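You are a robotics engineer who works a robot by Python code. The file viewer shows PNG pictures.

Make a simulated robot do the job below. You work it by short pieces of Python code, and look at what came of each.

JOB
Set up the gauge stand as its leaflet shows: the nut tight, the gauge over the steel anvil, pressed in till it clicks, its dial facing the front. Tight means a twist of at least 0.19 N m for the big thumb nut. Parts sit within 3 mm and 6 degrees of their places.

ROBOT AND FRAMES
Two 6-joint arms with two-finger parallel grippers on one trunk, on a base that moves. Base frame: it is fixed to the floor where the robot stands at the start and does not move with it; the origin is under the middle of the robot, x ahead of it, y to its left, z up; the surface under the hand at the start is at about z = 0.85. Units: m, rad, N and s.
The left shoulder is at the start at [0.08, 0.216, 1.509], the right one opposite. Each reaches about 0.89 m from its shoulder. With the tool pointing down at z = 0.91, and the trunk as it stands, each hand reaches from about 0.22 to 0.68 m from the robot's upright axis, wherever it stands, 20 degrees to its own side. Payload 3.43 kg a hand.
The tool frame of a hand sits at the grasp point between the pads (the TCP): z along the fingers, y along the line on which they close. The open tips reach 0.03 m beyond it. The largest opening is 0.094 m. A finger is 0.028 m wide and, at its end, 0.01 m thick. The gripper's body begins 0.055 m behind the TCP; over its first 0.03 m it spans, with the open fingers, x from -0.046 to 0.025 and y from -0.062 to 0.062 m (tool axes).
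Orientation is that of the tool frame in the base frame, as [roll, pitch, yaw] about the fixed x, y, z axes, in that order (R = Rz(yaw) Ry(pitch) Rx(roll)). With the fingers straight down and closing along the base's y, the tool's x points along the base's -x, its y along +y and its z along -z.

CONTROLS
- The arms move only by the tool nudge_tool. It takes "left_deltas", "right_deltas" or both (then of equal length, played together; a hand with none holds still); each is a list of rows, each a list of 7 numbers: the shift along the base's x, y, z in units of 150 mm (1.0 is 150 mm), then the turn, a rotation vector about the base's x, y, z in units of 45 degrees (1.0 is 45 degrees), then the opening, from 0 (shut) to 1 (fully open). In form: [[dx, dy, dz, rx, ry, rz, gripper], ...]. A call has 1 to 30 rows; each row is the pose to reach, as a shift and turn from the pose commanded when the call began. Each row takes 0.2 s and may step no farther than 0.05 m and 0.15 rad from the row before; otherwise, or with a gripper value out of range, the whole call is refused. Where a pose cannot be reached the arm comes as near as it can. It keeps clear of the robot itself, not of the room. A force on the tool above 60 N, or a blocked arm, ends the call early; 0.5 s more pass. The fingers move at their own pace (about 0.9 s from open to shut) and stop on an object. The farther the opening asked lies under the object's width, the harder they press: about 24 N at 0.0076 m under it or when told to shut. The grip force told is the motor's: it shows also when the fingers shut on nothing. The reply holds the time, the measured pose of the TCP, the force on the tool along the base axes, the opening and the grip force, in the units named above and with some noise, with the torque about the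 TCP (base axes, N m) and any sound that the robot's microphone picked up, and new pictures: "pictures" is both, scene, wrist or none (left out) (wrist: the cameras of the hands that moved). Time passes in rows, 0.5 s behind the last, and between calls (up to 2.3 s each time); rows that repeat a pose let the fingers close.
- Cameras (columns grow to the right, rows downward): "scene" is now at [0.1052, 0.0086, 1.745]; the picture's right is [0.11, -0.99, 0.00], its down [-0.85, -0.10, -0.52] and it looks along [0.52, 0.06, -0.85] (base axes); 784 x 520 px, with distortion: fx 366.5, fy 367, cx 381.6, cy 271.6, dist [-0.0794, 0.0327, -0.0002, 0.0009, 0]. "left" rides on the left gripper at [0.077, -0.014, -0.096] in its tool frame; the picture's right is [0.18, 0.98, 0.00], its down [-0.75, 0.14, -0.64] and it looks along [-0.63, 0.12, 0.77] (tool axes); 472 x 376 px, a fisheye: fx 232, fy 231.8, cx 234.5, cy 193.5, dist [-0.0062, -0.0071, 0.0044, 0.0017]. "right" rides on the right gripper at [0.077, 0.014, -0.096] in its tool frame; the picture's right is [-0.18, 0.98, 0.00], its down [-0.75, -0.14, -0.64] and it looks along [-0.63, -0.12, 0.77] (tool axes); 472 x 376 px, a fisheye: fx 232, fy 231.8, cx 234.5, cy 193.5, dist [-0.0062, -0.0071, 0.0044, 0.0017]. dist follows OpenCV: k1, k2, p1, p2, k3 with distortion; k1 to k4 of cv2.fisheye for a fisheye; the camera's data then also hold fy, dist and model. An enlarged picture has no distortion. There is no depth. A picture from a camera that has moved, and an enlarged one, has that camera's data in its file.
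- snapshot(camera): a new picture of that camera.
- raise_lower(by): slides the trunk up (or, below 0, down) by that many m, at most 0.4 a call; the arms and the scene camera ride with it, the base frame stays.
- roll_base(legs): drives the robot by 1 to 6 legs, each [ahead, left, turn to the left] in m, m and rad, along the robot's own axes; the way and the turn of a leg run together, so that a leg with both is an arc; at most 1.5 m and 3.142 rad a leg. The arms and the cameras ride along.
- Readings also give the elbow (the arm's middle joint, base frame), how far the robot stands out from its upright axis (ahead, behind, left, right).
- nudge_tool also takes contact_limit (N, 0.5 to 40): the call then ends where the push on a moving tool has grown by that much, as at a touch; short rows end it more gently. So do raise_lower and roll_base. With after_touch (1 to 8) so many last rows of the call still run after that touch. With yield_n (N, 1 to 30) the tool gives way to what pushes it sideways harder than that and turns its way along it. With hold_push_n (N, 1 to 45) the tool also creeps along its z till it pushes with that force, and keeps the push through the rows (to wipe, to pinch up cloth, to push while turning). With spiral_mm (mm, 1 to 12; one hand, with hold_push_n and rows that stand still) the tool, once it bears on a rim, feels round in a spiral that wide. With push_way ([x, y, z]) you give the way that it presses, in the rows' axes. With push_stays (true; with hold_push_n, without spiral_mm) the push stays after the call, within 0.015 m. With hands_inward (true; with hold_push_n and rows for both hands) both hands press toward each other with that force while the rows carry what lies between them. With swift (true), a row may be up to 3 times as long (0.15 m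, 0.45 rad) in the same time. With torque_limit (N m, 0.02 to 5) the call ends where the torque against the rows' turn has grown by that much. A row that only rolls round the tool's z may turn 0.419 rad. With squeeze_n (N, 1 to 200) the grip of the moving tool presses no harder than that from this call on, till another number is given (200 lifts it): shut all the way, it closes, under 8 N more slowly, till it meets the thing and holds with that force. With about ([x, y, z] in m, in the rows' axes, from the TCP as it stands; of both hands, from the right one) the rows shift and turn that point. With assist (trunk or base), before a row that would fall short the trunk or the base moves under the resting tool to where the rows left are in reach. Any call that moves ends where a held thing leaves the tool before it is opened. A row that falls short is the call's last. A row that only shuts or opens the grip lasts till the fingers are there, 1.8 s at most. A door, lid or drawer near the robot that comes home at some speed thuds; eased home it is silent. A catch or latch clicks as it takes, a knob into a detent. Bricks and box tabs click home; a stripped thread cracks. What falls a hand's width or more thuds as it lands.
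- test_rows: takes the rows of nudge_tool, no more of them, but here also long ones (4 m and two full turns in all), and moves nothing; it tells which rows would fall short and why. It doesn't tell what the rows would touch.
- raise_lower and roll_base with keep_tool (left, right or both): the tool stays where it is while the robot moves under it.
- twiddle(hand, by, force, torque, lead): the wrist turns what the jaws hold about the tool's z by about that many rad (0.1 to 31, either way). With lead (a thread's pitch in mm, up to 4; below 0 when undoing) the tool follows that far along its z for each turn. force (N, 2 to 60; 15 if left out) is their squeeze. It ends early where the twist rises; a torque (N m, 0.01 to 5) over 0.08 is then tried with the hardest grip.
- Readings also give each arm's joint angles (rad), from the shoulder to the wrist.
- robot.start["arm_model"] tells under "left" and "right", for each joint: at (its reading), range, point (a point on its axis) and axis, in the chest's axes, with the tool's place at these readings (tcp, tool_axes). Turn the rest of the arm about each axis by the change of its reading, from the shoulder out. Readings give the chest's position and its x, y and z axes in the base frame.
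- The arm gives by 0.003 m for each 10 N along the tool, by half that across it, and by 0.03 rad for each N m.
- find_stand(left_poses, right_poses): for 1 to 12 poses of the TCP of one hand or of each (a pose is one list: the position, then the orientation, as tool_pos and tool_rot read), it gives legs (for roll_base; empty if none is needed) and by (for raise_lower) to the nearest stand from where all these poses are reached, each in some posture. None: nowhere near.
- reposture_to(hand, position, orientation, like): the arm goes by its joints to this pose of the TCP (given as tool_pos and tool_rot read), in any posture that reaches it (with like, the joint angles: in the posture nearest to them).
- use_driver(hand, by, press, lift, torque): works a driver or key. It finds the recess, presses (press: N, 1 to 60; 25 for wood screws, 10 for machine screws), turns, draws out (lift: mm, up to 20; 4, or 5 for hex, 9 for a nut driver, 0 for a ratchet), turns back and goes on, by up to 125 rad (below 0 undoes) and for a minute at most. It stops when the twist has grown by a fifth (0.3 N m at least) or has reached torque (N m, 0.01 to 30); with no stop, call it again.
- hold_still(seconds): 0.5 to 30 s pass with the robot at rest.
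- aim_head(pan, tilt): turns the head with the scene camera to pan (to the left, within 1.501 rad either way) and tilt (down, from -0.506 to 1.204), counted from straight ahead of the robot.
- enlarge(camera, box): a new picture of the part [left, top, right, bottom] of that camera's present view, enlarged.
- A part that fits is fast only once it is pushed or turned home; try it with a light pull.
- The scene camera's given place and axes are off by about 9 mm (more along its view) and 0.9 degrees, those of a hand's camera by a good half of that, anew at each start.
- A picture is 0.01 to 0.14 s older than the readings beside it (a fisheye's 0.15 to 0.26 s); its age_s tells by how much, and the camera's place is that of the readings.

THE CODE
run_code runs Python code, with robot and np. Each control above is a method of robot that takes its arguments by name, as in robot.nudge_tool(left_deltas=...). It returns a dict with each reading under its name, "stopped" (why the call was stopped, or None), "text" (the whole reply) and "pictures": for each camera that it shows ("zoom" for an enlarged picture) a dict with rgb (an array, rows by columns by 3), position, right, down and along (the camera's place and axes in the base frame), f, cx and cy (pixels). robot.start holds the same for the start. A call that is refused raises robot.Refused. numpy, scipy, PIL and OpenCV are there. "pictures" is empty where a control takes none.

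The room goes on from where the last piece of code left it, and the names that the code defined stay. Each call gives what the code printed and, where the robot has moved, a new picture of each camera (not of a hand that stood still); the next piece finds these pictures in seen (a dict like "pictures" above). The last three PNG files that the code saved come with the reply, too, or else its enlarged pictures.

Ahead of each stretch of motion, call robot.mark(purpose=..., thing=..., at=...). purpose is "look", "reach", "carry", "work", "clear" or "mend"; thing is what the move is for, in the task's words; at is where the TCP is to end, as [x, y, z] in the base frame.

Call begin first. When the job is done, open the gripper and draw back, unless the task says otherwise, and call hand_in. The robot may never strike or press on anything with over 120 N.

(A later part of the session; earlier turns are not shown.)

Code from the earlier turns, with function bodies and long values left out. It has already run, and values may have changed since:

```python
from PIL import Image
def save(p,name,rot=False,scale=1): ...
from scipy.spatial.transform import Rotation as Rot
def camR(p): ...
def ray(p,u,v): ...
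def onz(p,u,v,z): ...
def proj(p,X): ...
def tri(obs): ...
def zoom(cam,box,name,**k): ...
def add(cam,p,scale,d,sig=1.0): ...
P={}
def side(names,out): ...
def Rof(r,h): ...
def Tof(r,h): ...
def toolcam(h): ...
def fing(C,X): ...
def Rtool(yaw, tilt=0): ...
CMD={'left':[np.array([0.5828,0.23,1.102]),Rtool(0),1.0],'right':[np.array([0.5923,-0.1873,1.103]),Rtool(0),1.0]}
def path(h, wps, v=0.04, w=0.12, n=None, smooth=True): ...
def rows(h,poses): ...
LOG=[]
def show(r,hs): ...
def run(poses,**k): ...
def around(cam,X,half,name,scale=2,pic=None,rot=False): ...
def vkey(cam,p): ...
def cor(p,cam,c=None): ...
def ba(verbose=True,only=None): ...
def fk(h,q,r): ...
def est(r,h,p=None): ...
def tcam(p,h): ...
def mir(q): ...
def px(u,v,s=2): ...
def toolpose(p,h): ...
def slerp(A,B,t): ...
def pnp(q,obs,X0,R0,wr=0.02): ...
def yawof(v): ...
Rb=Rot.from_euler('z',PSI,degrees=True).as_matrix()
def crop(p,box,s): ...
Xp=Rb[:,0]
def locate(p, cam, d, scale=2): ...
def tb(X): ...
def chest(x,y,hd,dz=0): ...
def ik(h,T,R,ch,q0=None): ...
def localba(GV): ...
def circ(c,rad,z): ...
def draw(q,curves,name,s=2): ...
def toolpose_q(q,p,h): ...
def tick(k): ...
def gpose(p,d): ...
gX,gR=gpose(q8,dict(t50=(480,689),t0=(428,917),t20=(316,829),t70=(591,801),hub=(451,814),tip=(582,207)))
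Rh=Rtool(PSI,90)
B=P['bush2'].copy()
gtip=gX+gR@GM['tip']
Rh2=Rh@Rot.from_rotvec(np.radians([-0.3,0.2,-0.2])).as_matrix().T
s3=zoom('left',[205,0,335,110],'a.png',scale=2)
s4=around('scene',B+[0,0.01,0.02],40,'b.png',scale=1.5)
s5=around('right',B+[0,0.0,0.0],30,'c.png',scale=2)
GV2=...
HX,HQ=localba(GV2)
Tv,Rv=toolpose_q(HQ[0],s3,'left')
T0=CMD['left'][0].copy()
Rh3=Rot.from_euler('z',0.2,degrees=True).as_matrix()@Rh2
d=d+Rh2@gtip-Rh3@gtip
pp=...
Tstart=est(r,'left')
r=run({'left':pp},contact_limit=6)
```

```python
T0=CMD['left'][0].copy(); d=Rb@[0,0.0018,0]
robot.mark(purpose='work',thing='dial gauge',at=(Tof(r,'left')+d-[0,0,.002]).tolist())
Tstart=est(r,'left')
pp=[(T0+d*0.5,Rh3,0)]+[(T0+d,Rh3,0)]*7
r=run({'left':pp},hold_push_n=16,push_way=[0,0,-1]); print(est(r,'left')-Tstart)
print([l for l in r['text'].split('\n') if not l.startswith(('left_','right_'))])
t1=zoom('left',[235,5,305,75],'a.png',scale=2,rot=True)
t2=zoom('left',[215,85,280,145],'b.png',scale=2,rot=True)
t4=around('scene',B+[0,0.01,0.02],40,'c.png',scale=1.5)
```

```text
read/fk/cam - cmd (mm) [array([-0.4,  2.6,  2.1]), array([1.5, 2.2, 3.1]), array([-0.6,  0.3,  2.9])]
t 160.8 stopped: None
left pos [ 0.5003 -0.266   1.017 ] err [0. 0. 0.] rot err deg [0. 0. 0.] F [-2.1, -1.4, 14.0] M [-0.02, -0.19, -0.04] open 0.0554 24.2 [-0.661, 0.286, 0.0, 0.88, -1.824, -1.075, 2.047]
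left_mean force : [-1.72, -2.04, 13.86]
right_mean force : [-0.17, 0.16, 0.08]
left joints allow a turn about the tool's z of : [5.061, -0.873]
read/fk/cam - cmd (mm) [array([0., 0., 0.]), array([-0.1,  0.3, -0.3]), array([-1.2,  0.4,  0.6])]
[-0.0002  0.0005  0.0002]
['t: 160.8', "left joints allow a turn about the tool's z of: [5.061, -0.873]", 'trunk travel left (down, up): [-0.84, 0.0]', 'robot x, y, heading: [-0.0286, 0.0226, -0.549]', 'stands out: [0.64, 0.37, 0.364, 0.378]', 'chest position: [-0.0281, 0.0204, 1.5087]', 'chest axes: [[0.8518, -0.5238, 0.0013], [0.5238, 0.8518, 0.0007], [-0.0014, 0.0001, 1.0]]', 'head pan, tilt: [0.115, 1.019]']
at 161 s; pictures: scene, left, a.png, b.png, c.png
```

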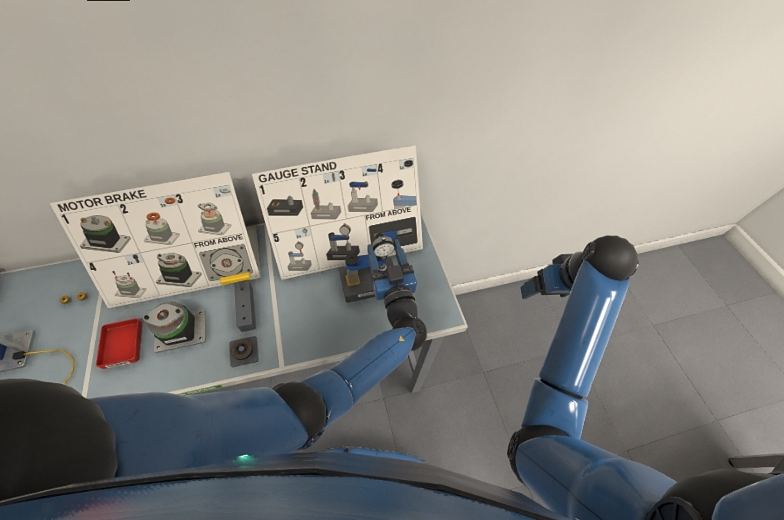

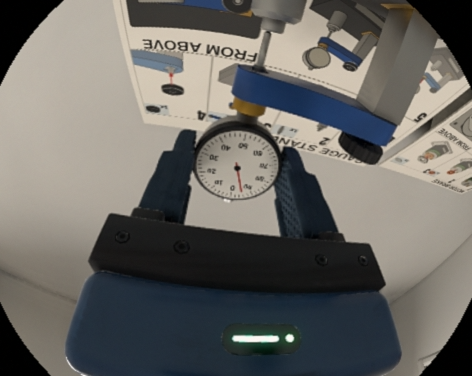

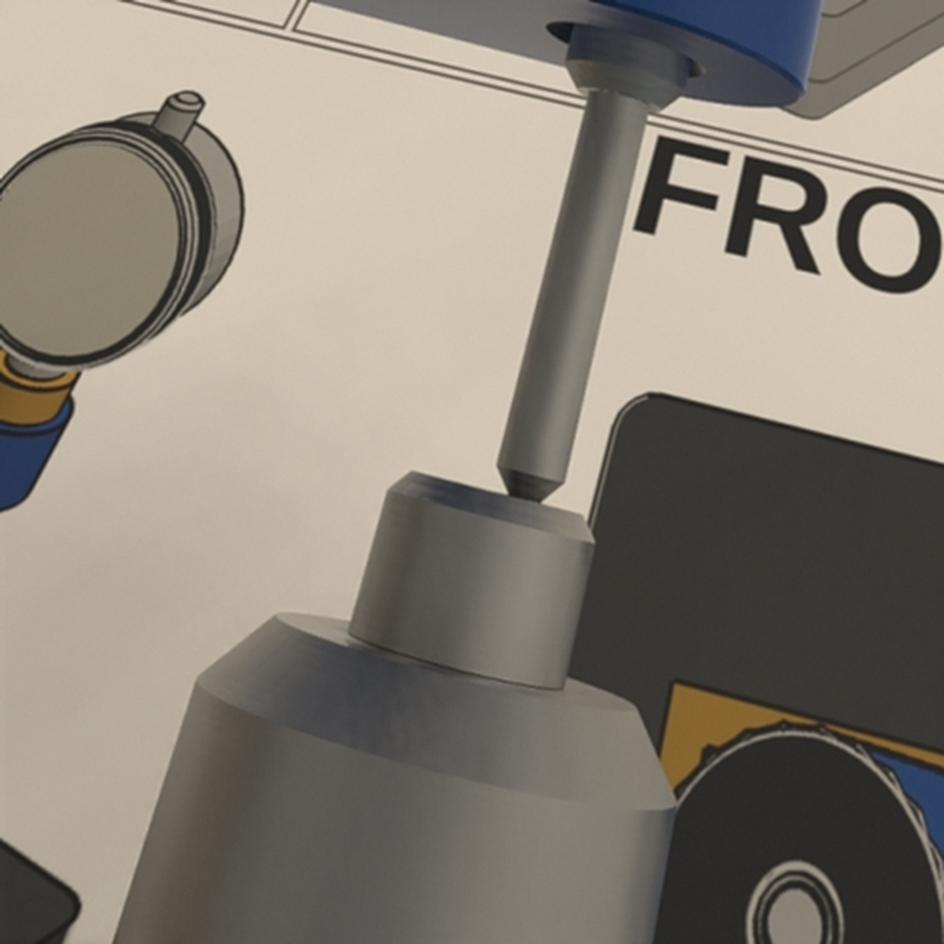

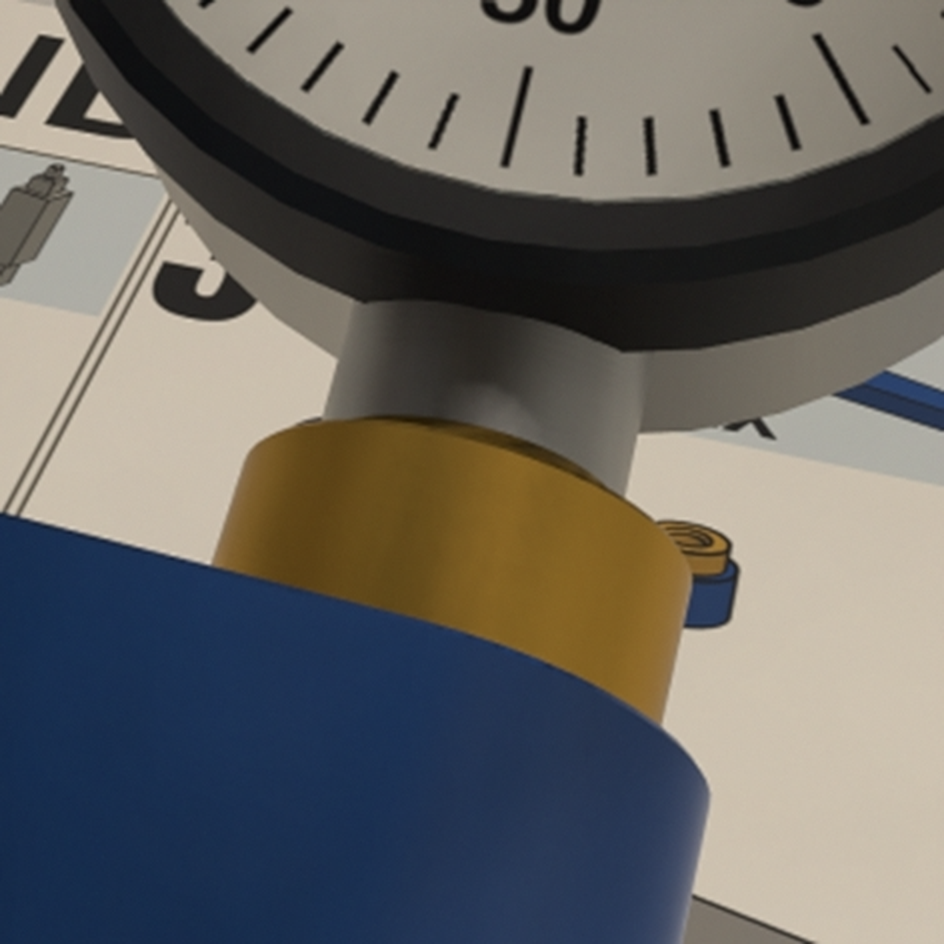

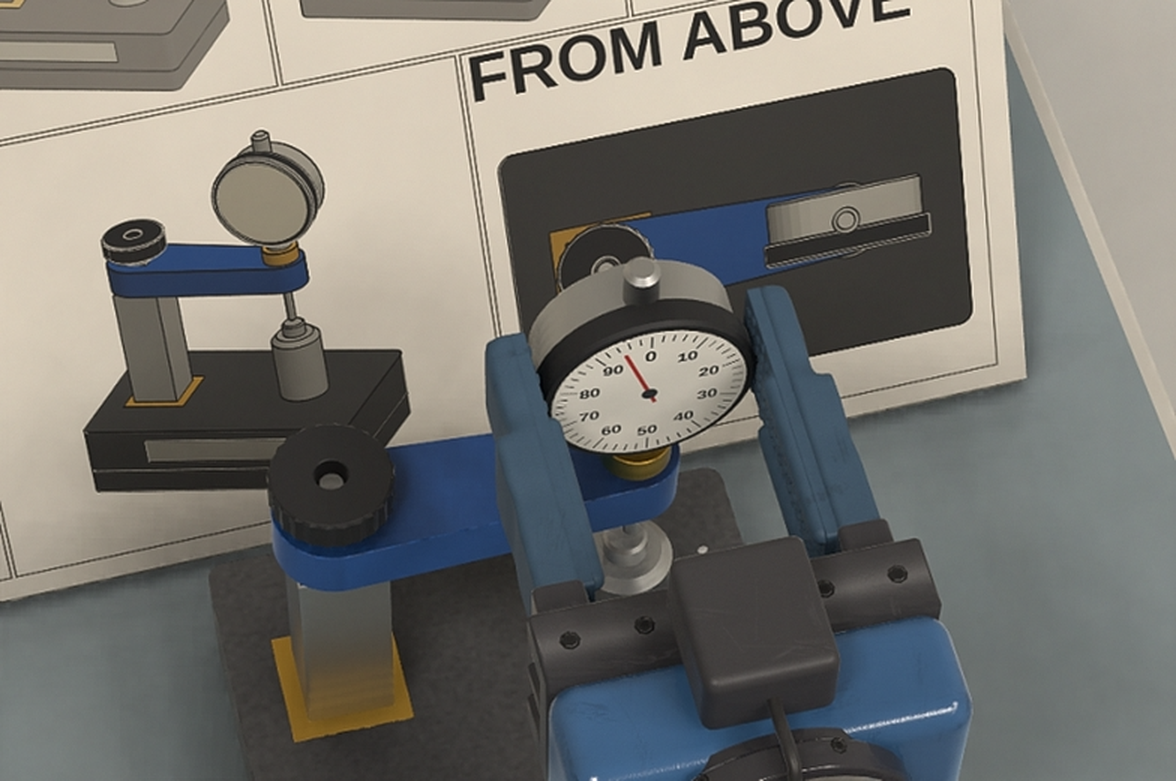

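```python
t5=zoom('left',[215,0,450,200],'c.png',scale=2.4,rot=True)
def unrot(a,b,W=944): return px(W-1-a,W-1-b)
def onplane(t,uv,zt): return onz(t,*uv,zt)
zax=0.0275
for nm,p,pts in (('t1',t1,dict(tip=(525,500,0),anvtopL=(413,471,0),anvtopR=(583,514,0),stemend=(622,96,0),armholeL=(546,28,0),armholeR=(706,69,0))),('t2',t2,dict(collarfront=(485,428,-.006),bushtopfront=(480,443,-.0087),armtopfront=(450,627,-.011)))):
    t=tcam(p,'left')
    for n,(a,b,dz) in pts.items(): print(n,onplane(t,unrot(a,b),zax+dz)*1000)
# nominal model drawn over the view, anchored at the anvil's top
q=cor(t5,'left'); qa=cor(t1,'left'); o,dd=ray(qa,*unrot(498,492)); A=o+dd*(zax+0.096)/(dd@Xp); print(A,P['anv'])
def seg(a,b): return A+np.linspace(a,b,40)@Rb.T
zb=-0.0447
cv=[(seg([-.012,.092,zb],[-.012,.092,zb+.0695]),(255,0,0)),(seg([-.012,.068,zb],[-.012,.068,zb+.0695]),(255,0,0)),(seg([.012,.068,zb],[.012,.068,zb+.0695]),(255,0,0)),
    (seg([-.016,.08,zb+.0695],[-.011,0,zb+.0695]),(0,255,0)),(seg([-.016,.08,zb+.0853],[-.011,0,zb+.0853]),(0,255,0)),
    (seg([-.0167,.0967,zb],[-.0167,.0633,zb]),(0,255,255)),(seg([.0167,.0633,zb],[-.0167,.0633,zb]),(0,255,255))]
draw(q,cv,'b.png',2.4); Image.open('b.png').rotate(180).save('b.png')
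```

```text
tip [79.5789  0.5558 27.5   ]
anvtopL [79.5577  7.2373 27.5   ]
anvtopR [79.5477 -2.8483 27.5   ]
stemend [59.4625  0.3169 27.5   ]
armholeL [56.6696  6.2371 27.5   ]
armholeR [56.9935 -4.6432 27.5   ]
collarfront [31.3344 -0.671  21.5   ]
bushtopfront [32.9275 -0.957  18.8   ]
armtopfront [40.5684 -1.6868 16.5   ]
[ 0.5242 -0.269   0.9385] [ 0.5243 -0.267   0.9345]
at 161 s; pictures: c.png, b.png
```

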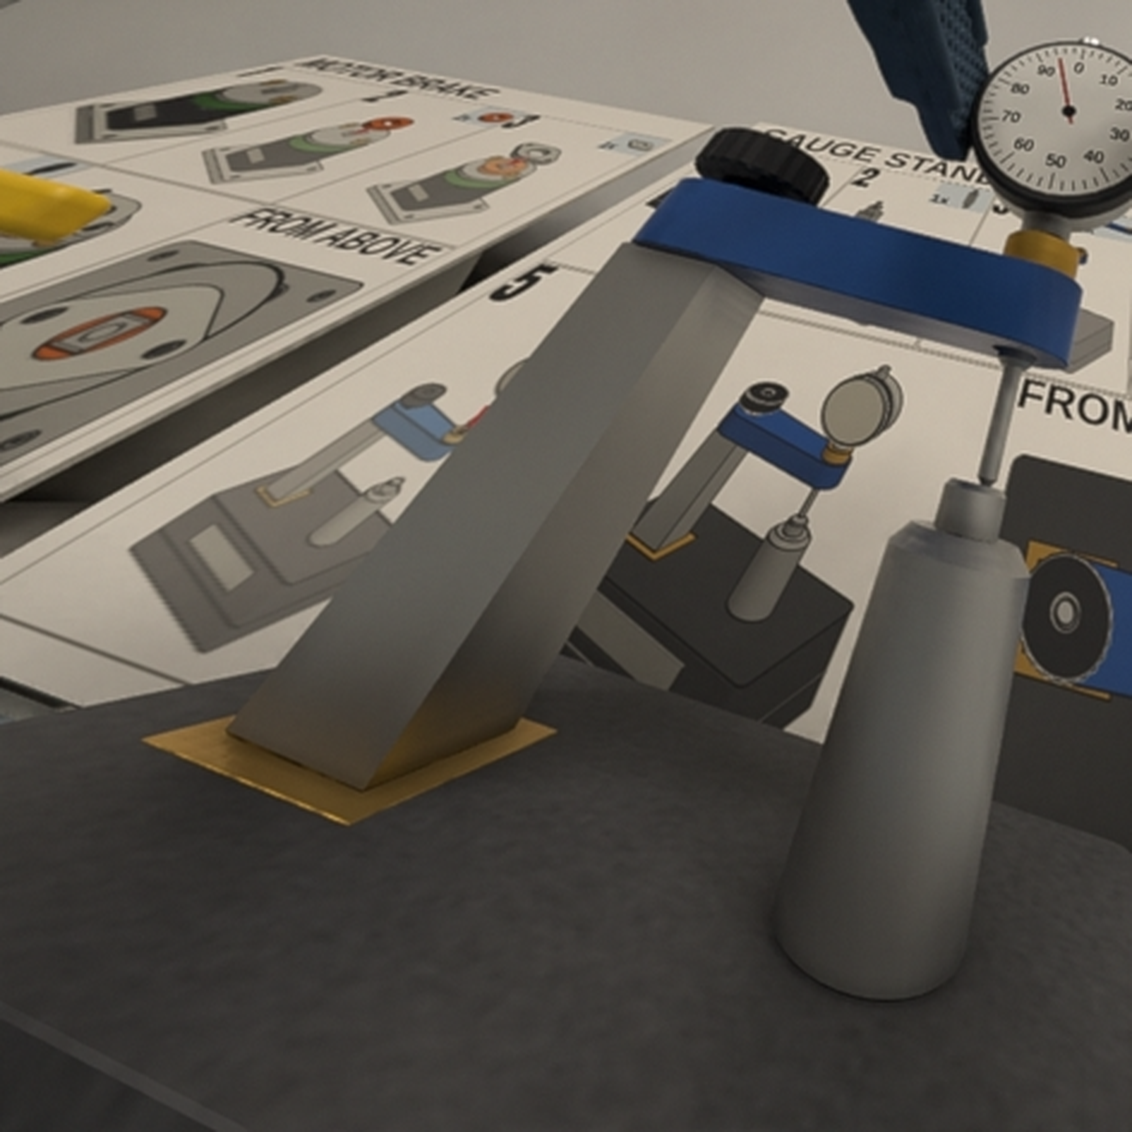

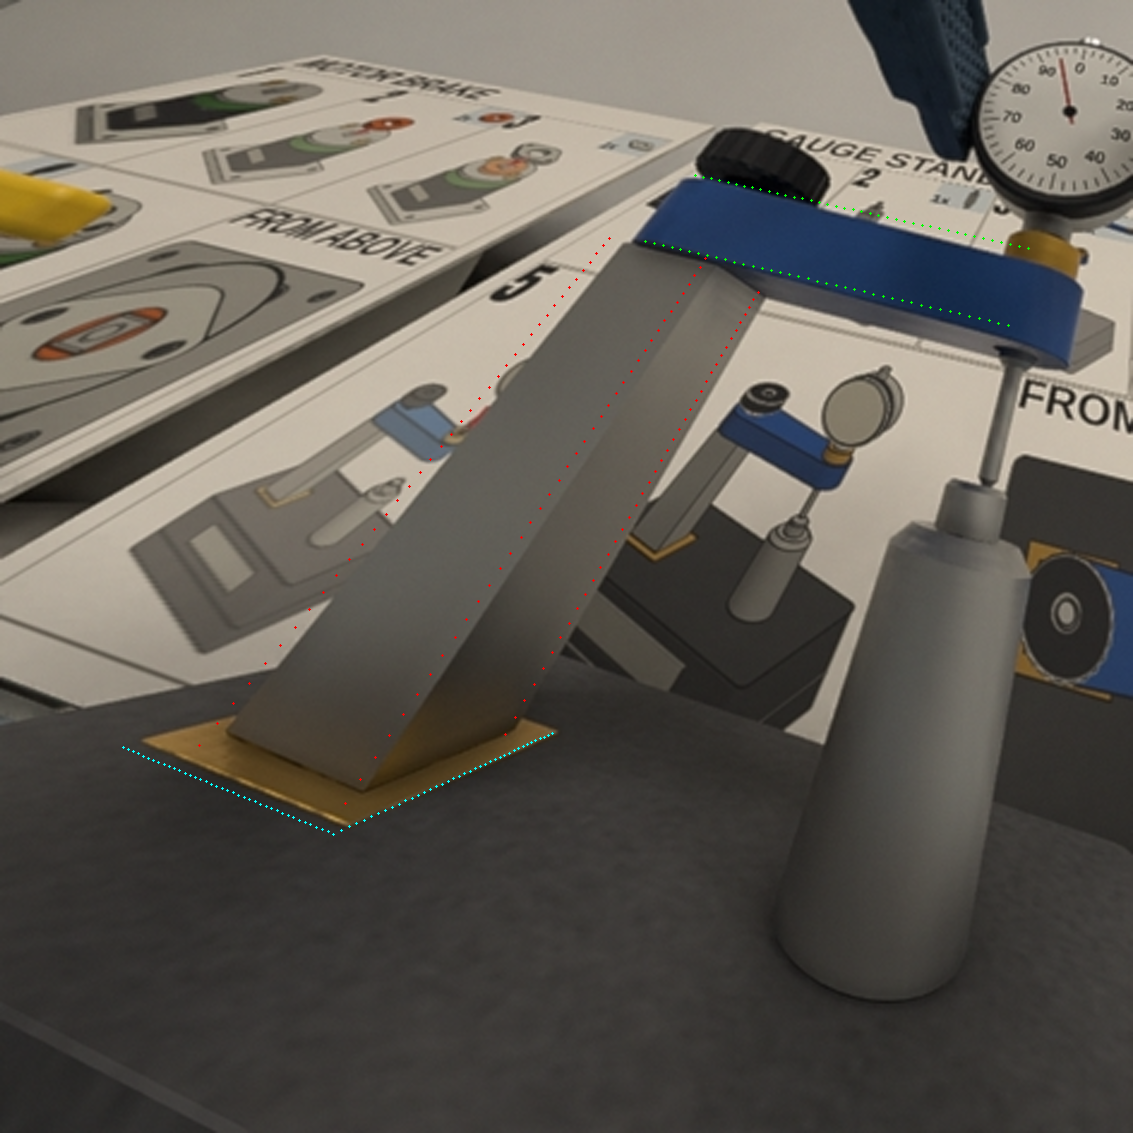

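```python
CMD['left'][1]=Rh3.copy(); T0=CMD['left'][0].copy(); d=Rb@[0,0.004,0]
Tstart=est(r,'left')
pp=[(T0+d*s,Rh3,0) for s in (.15,.35,.55,.75,.9,1,1,1,1)]
r=run({'left':pp},hold_push_n=15,push_way=[0,0,-1]); print(tb(est(r,'left')-Tstart),tb(r['left_mean force']))
print([l for l in r['text'].split('\n') if not l.startswith(('left_','right_'))])
t1=zoom('left',[235,5,305,75],'a.png',scale=2,rot=True)
t2=zoom('left',[215,85,280,145],'b.png',scale=2,rot=True)
t4=around('scene',B+[0,0.01,0.02],40,'c.png',scale=1.5)
```

```text
read/fk/cam - cmd (mm) [array([0., 0., 0.]), array([-0.1,  0.3, -0.3]), array([-1.2,  0.4,  0.6])]
t 162.8 stopped: None
left pos [ 0.4997 -0.2635  1.0155] err [0. 0. 0.] rot err deg [0. 0. 0.] F [-0.3, -7.3, 12.5] M [0.06, -0.21, -0.2] open 0.0554 23.8 [-0.658, 0.276, 0.0, 0.894, -1.831, -1.066, 2.054]
left_mean force : [-1.31, -6.71, 13.33]
right_mean force : [-0.13, -0.05, -0.38]
left joints allow a turn about the tool's z of : [5.061, -0.873]
heard : snap
read/fk/cam - cmd (mm) [array([0., 0., 0.]), array([-0.7,  1. ,  0.3]), array([-0.2, -1.1,  2. ])]
[-0.0009  0.0021 -0.0008] [-0.0175 -6.8367 13.33  ]
['t: 162.8', "left joints allow a turn about the tool's z of: [5.061, -0.873]", 'trunk travel left (down, up): [-0.84, 0.0]', 'robot x, y, heading: [-0.0287, 0.0225, -0.549]', 'stands out: [0.639, 0.37, 0.364, 0.379]', 'chest position: [-0.0293, 0.0219, 1.5074]', 'chest axes: [[0.8518, -0.5238, 0.0012], [0.5238, 0.8518, 0.0013], [-0.0017, -0.0004, 1.0]]', 'head pan, tilt: [0.115, 1.019]', 'heard: snap']
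at 163 s; pictures: scene, left, a.png, b.png, c.png
```

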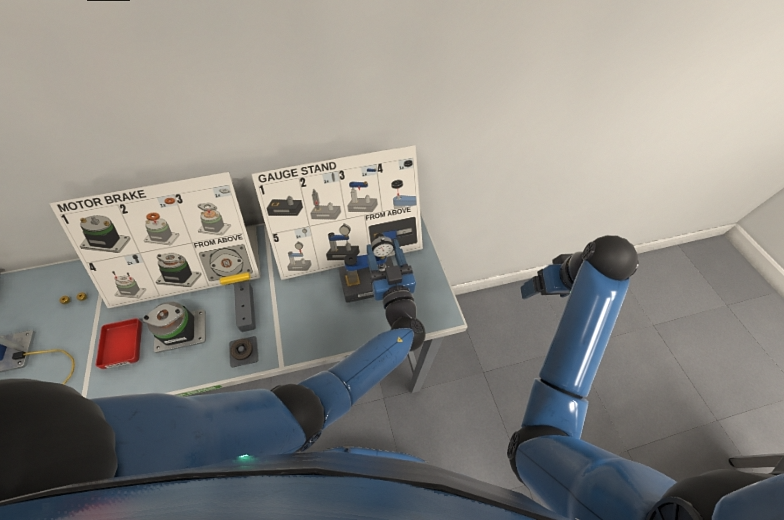

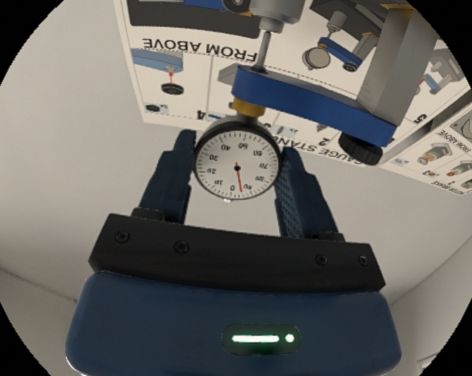

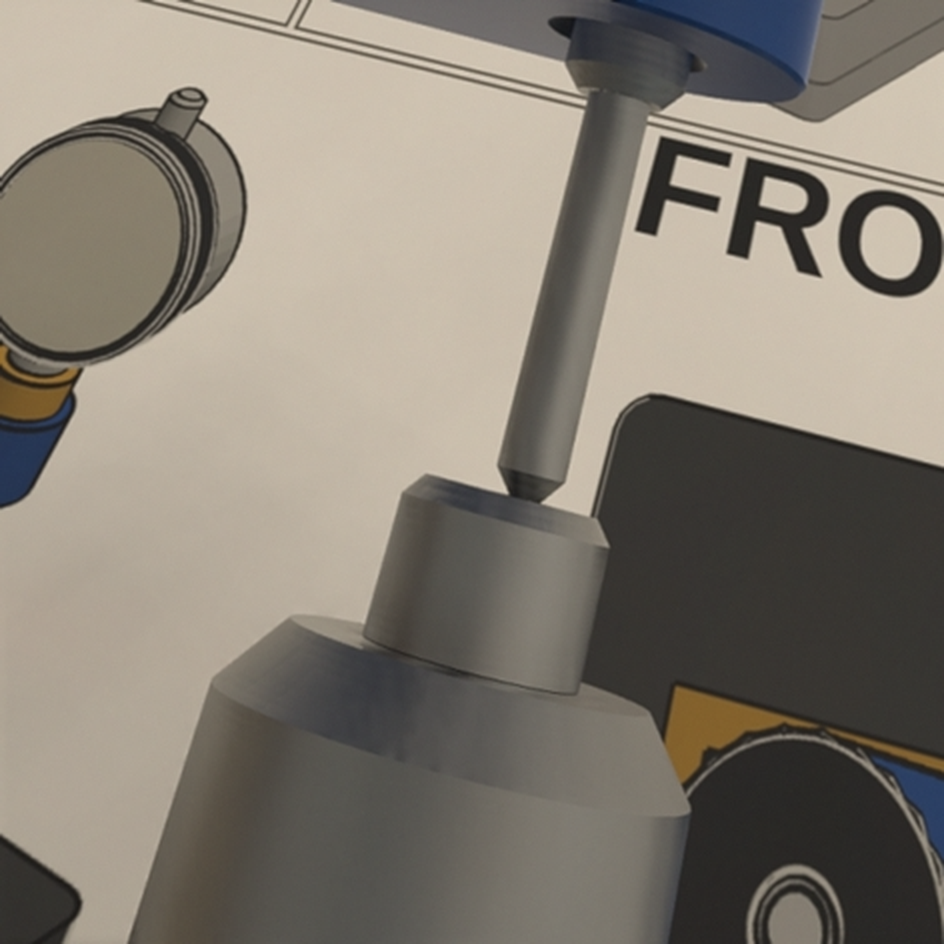

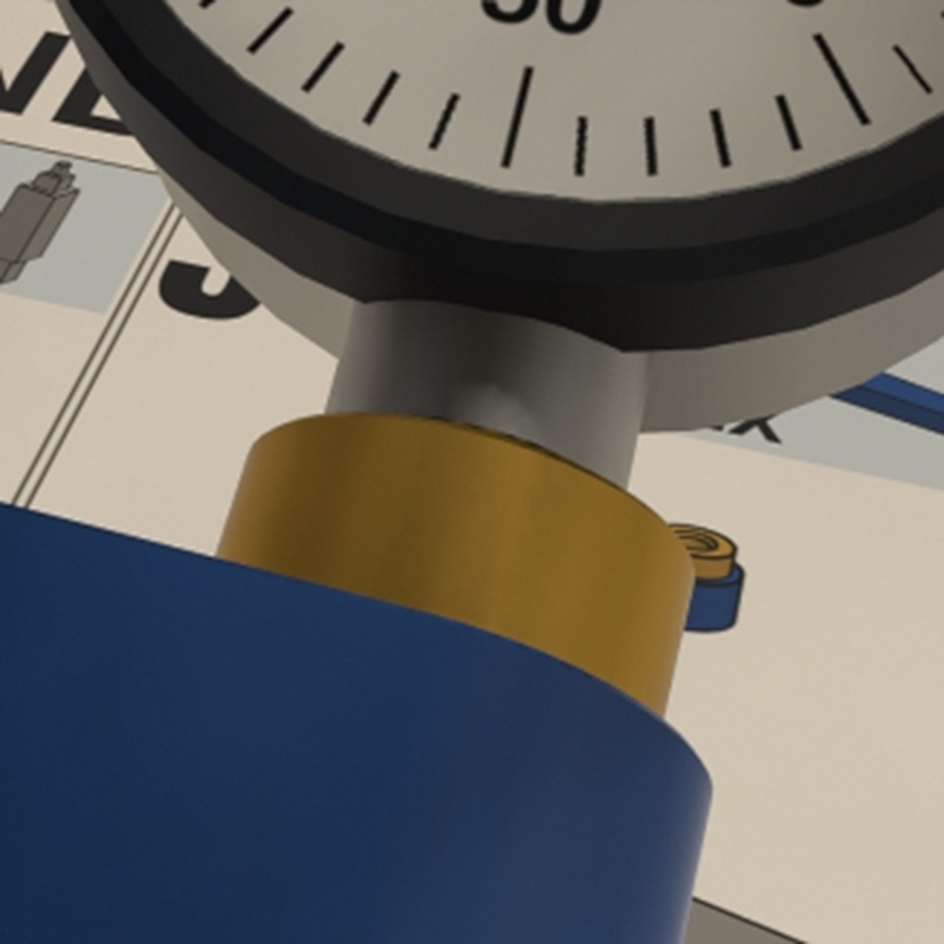

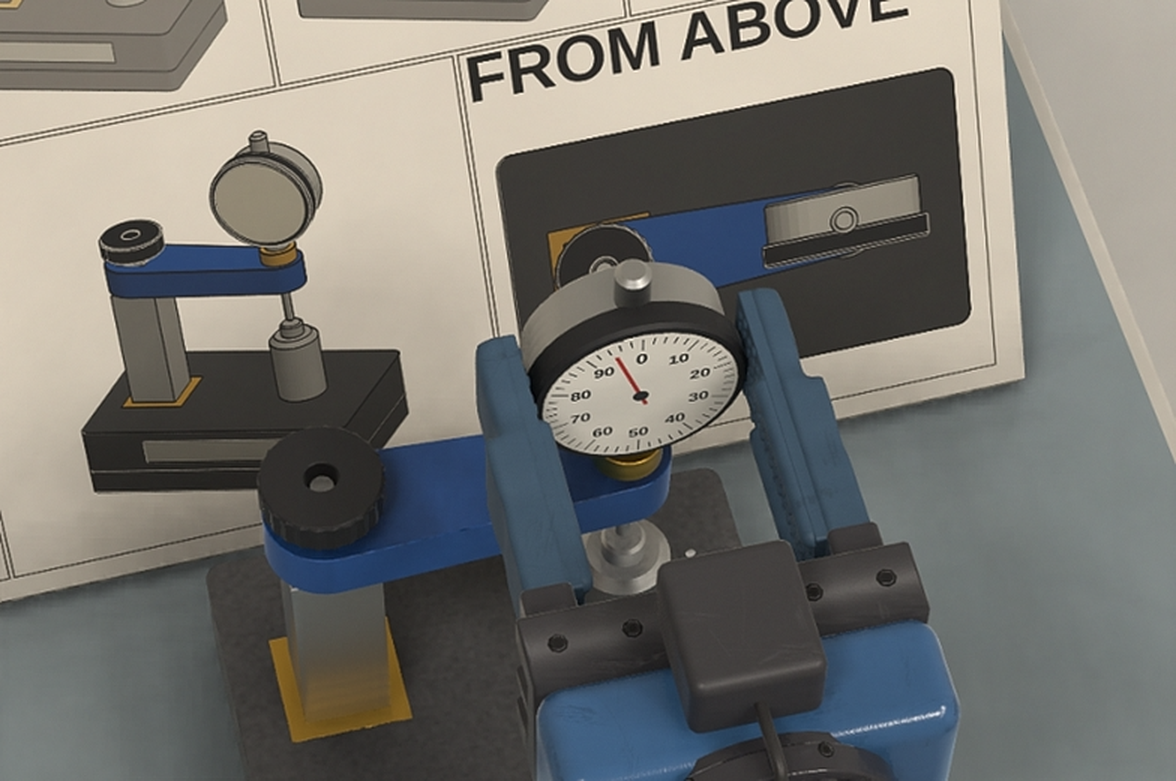

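```python
CMD['left'][1]=Rh3.copy(); T0=CMD['left'][0].copy(); d=Rb@[0,-0.003,0.0058]
Tstart=est(r,'left')
pp=[(T0+d*s,Rh3,0) for s in (.2,.45,.7,.9,1,1,1,1)]
r=run({'left':pp}); print(tb(est(r,'left')-Tstart),tb(r['left_mean force']))
print([l for l in r['text'].split('\n') if not l.startswith(('left_','right_'))])
t1=zoom('left',[235,5,305,75],'a.png',scale=2,rot=True)
t2=zoom('left',[215,85,280,145],'b.png',scale=2,rot=True)
t4=around('scene',B+[0,0.01,0.02],40,'c.png',scale=1.5)
```

```text
read/fk/cam - cmd (mm) [array([0., 0., 0.]), array([-0.7,  1. ,  0.3]), array([-0.2, -1.1,  2. ])]
t 164.6 stopped: None
left pos [ 0.5017 -0.2632  1.0171] err [ 2.5673  3.2459 -4.2   ] rot err deg [ 0.05 -0.35 -0.12] F [-1.7, -2.9, 4.1] M [0.1, -0.18, -0.08] open 0.0554 24.2 [-0.66, 0.274, 0.0, 0.906, -1.812, -1.065, 2.021]
left_mean force : [-1.16, -3.64, 3.92]
right_mean force : [-0.28, -0.18, -0.07]
left joints allow a turn about the tool's z of : [4.887, -0.873]
read/fk/cam - cmd (mm) [array([ 2.6,  3.2, -4.2]), array([ 1.3,  2.5, -4.3]), array([ 0.4,  2.8, -3.9])]
[0.0011 0.0002 0.0009] [-0.4508 -3.7937  3.92  ]
['t: 164.6', "left joints allow a turn about the tool's z of: [4.887, -0.873]", 'trunk travel left (down, up): [-0.84, 0.0]', 'robot x, y, heading: [-0.0286, 0.0226, -0.549]', 'stands out: [0.64, 0.37, 0.364, 0.378]', 'chest position: [-0.0271, 0.0206, 1.5088]', 'chest axes: [[0.8519, -0.5237, 0.0001], [0.5237, 0.8519, 0.0007], [-0.0005, -0.0005, 1.0]]', 'head pan, tilt: [0.115, 1.019]']
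at 165 s; pictures: scene, left, a.png, b.png, c.png
```

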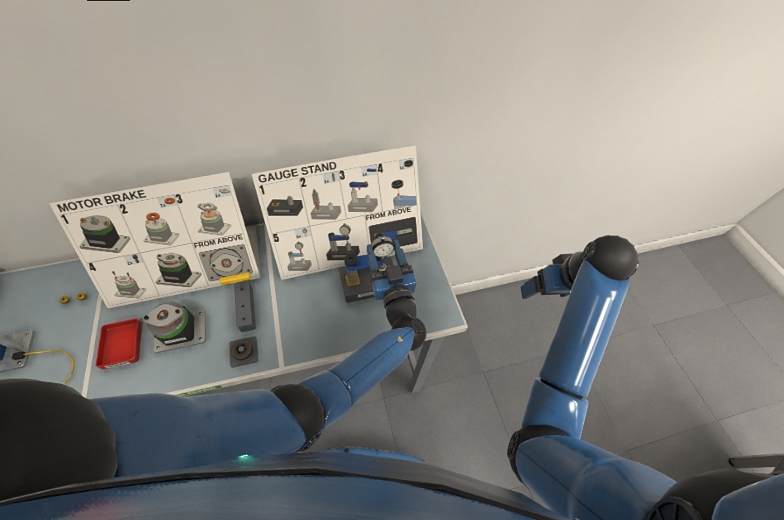

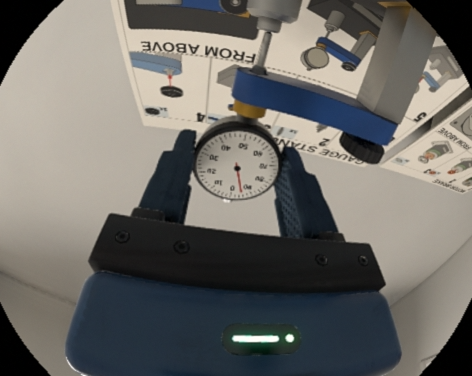

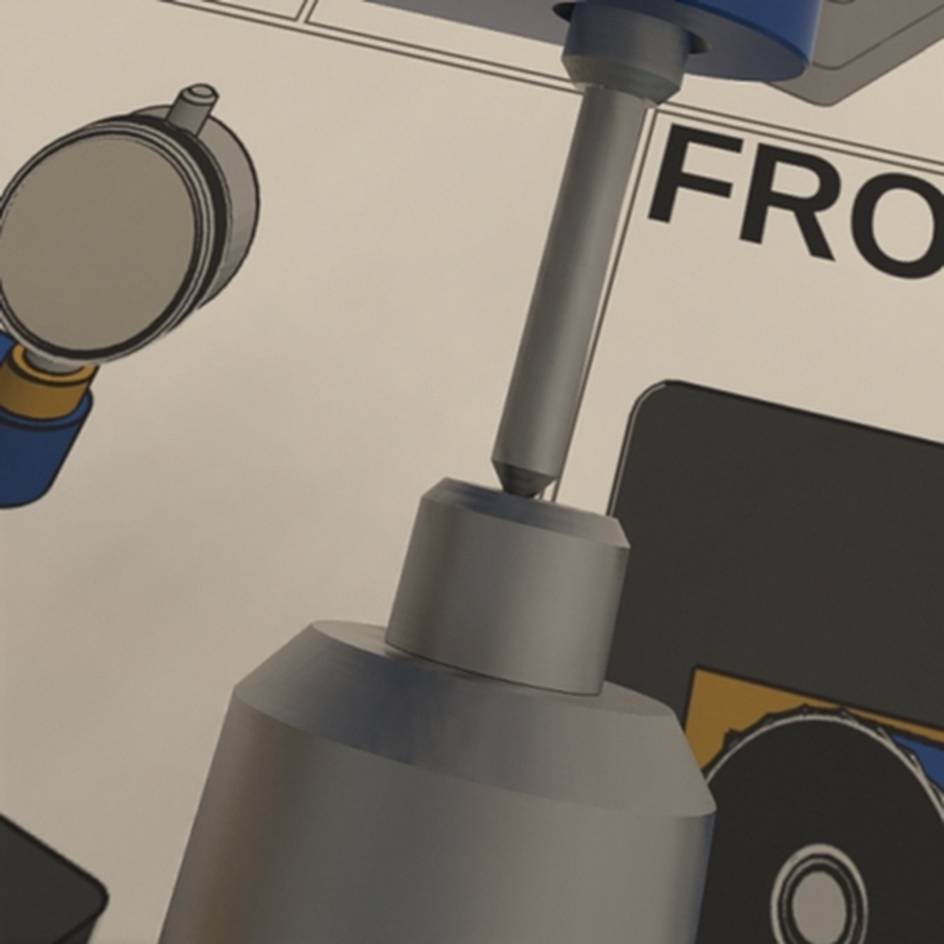

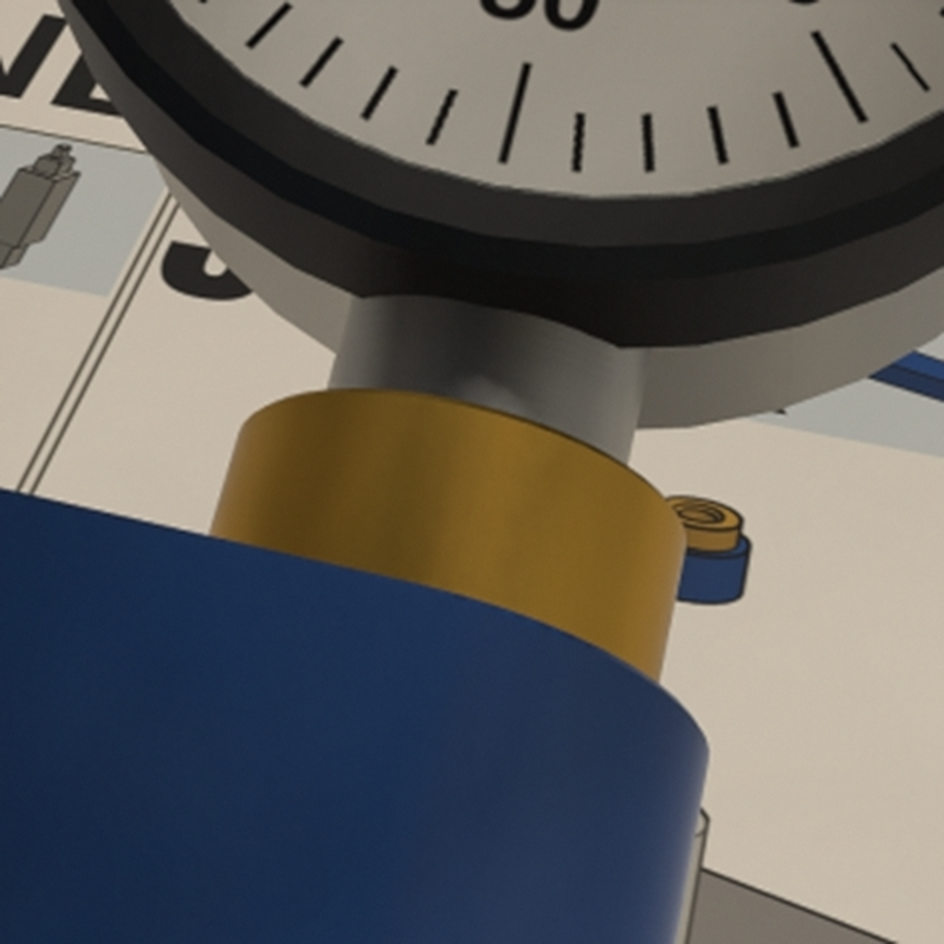

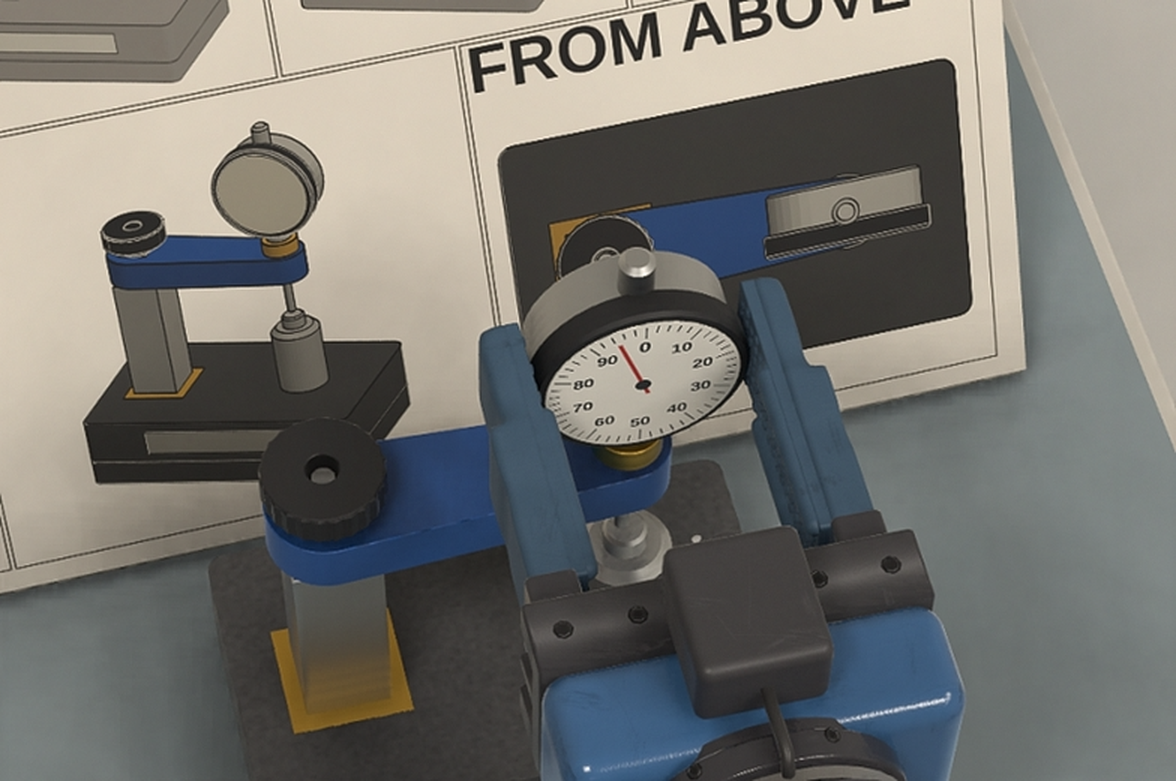

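```python
T0=CMD['left'][0].copy(); d=Rb@[0,-0.0025,0.0062]
Tstart=est(r,'left')
pp=[(T0+d*s,Rh3,0) for s in (.25,.55,.85,1,1,1,1)]
r=run({'left':pp}); print(tb(est(r,'left')-Tstart),tb(r['left_mean force']))
t1=zoom('left',[235,5,305,75],'a.png',scale=2,rot=True)
t2=zoom('left',[215,85,280,145],'b.png',scale=2,rot=True)
t3=zoom('left',[310,0,450,175],'c.png',scale=2,rot=True)
```

```text
read/fk/cam - cmd (mm) [array([ 2.6,  3.2, -4.2]), array([ 1.3,  2.5, -4.3]), array([ 0.4,  2.8, -3.9])]
t 166.1 stopped: None
left pos [ 0.5029 -0.265   1.0194] err [ 4.24    3.9008 -8.1   ] rot err deg [-0.6   0.59  0.06] F [-0.3, -0.6, -6.2] M [-0.3, 0.2, -0.02] open 0.0554 23.6 [-0.661, 0.267, 0.0, 0.939, -1.782, -1.061, 1.998]
left_mean force : [0.15, 0.24, -7.13]
right_mean force : [0.07, -0.1, 0.41]
left joints allow a turn about the tool's z of : [4.887, -0.873]
read/fk/cam - cmd (mm) [array([ 4.2,  3.9, -8.1]), array([ 3.2,  5.1, -7.2]), array([ 2.3,  3.3, -6.5])]
[ 0.0016 -0.0009  0.0031] [ 0.1019  0.264  -7.13  ]
at 166 s; pictures: scene, left, a.png, b.png, c.png
```

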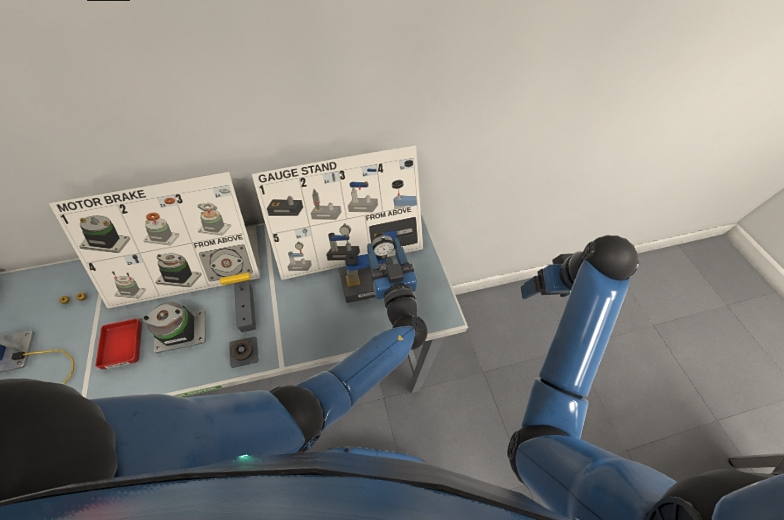

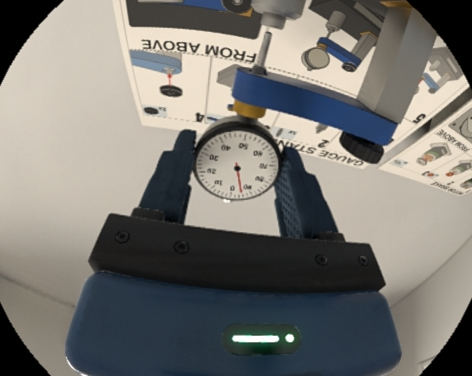

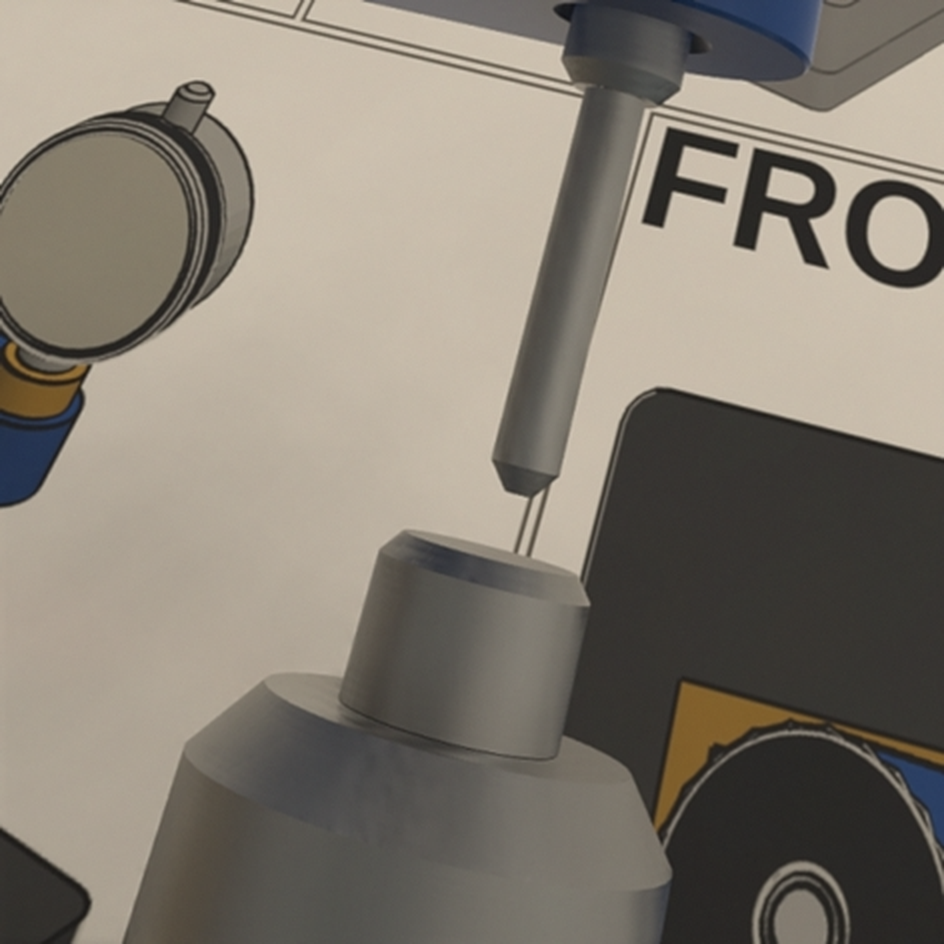

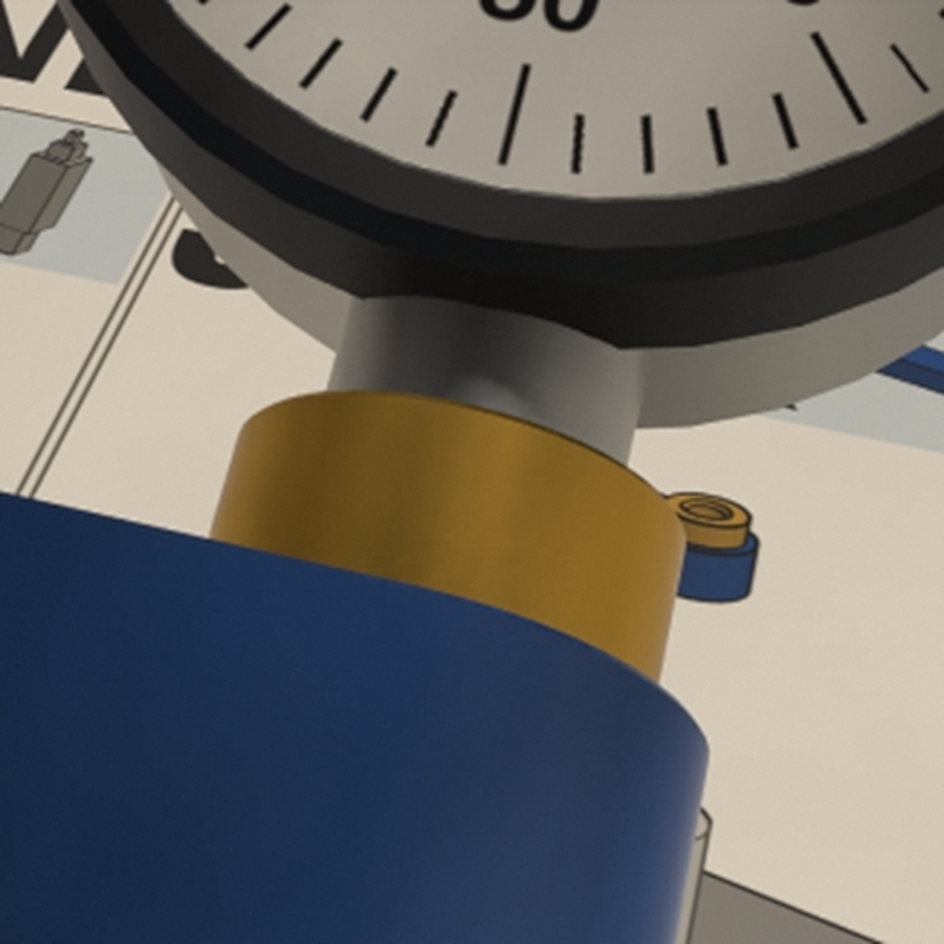

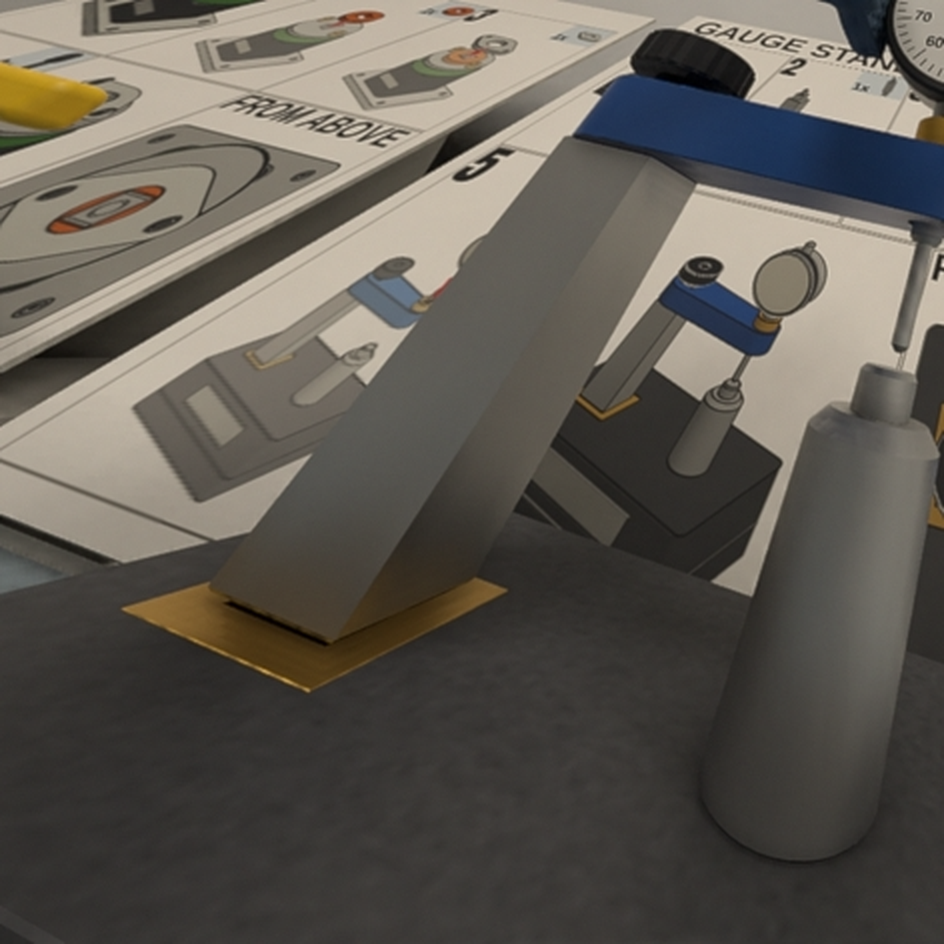

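```python
T0=CMD['left'][0].copy(); d=Rb@[0,0.0012,-0.0056]
pp=[(T0+d*s,Rh3,0) for s in (.25,.55,.85,1,1,1)]
r=run({'left':pp}); print(tb(r['left_mean force']))
if r['left_mean force'][2]>-1.5:
    T1=CMD['left'][0].copy(); Te=T1-0.10*Xp+[0,0,0.035]
    robot.mark(purpose='clear',thing='dial gauge',at=Te.tolist())
    pp=[(T1,Rh3,1.0)]+[(T,R,1.0) for T,R,g in path('left',[(T1-0.035*Xp,Rh3,1.0),(Te,Rh3,1.0)],v=0.025)]; pp+=[pp[-1]]
    tr=robot.test_rows(left_deltas=rows('left',pp))['text']; print(tr)
    if 'every row is in reach' in tr: r=run({'left':pp})
u1=around('left',B+[0,0.035,-0.012],85,'a.png',scale=2.4,rot=True)
u2=around('scene',B+[0,0.03,-0.01],36,'b.png',scale=1.5)
u3=around('right',B+[0,0.02,-0.01],42,'c.png',scale=2,rot=True)
```

```text
t 167.4 stopped: None
left pos [ 0.5026 -0.2643  1.0165] err [ 3.7131  3.4224 -5.4   ] rot err deg [-0.03  0.13  0.06] F [-0.4, -1.1, 0.0] M [0.07, -0.01, 0.0] open 0.0554 23.7 [-0.661, 0.276, 0.0, 0.909, -1.799, -1.066, 2.012]
left_mean force : [-1.11, -1.02, 0.21]
right_mean force : [-0.44, -0.34, -0.03]
left joints allow a turn about the tool's z of : [4.887, -0.873]
[-0.8971 -1.2115  0.21  ]
every row is in reach
t 170.2 stopped: None
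left pos [ 0.402  -0.2419  1.0508] err [ 1.309   6.9129 -6.1   ] rot err deg [-0.07  0.18 -0.  ] F [0.7, 0.5, -0.4] M [0.0, 0.0, -0.02] open 0.0941 0.0 [-0.895, 0.08, 0.0, 1.29, -1.637, -1.262, 1.778]
left joints allow a turn about the tool's z of : [4.712, -1.222]
at 170 s; pictures: scene, left, a.png, b.png, c.png
```

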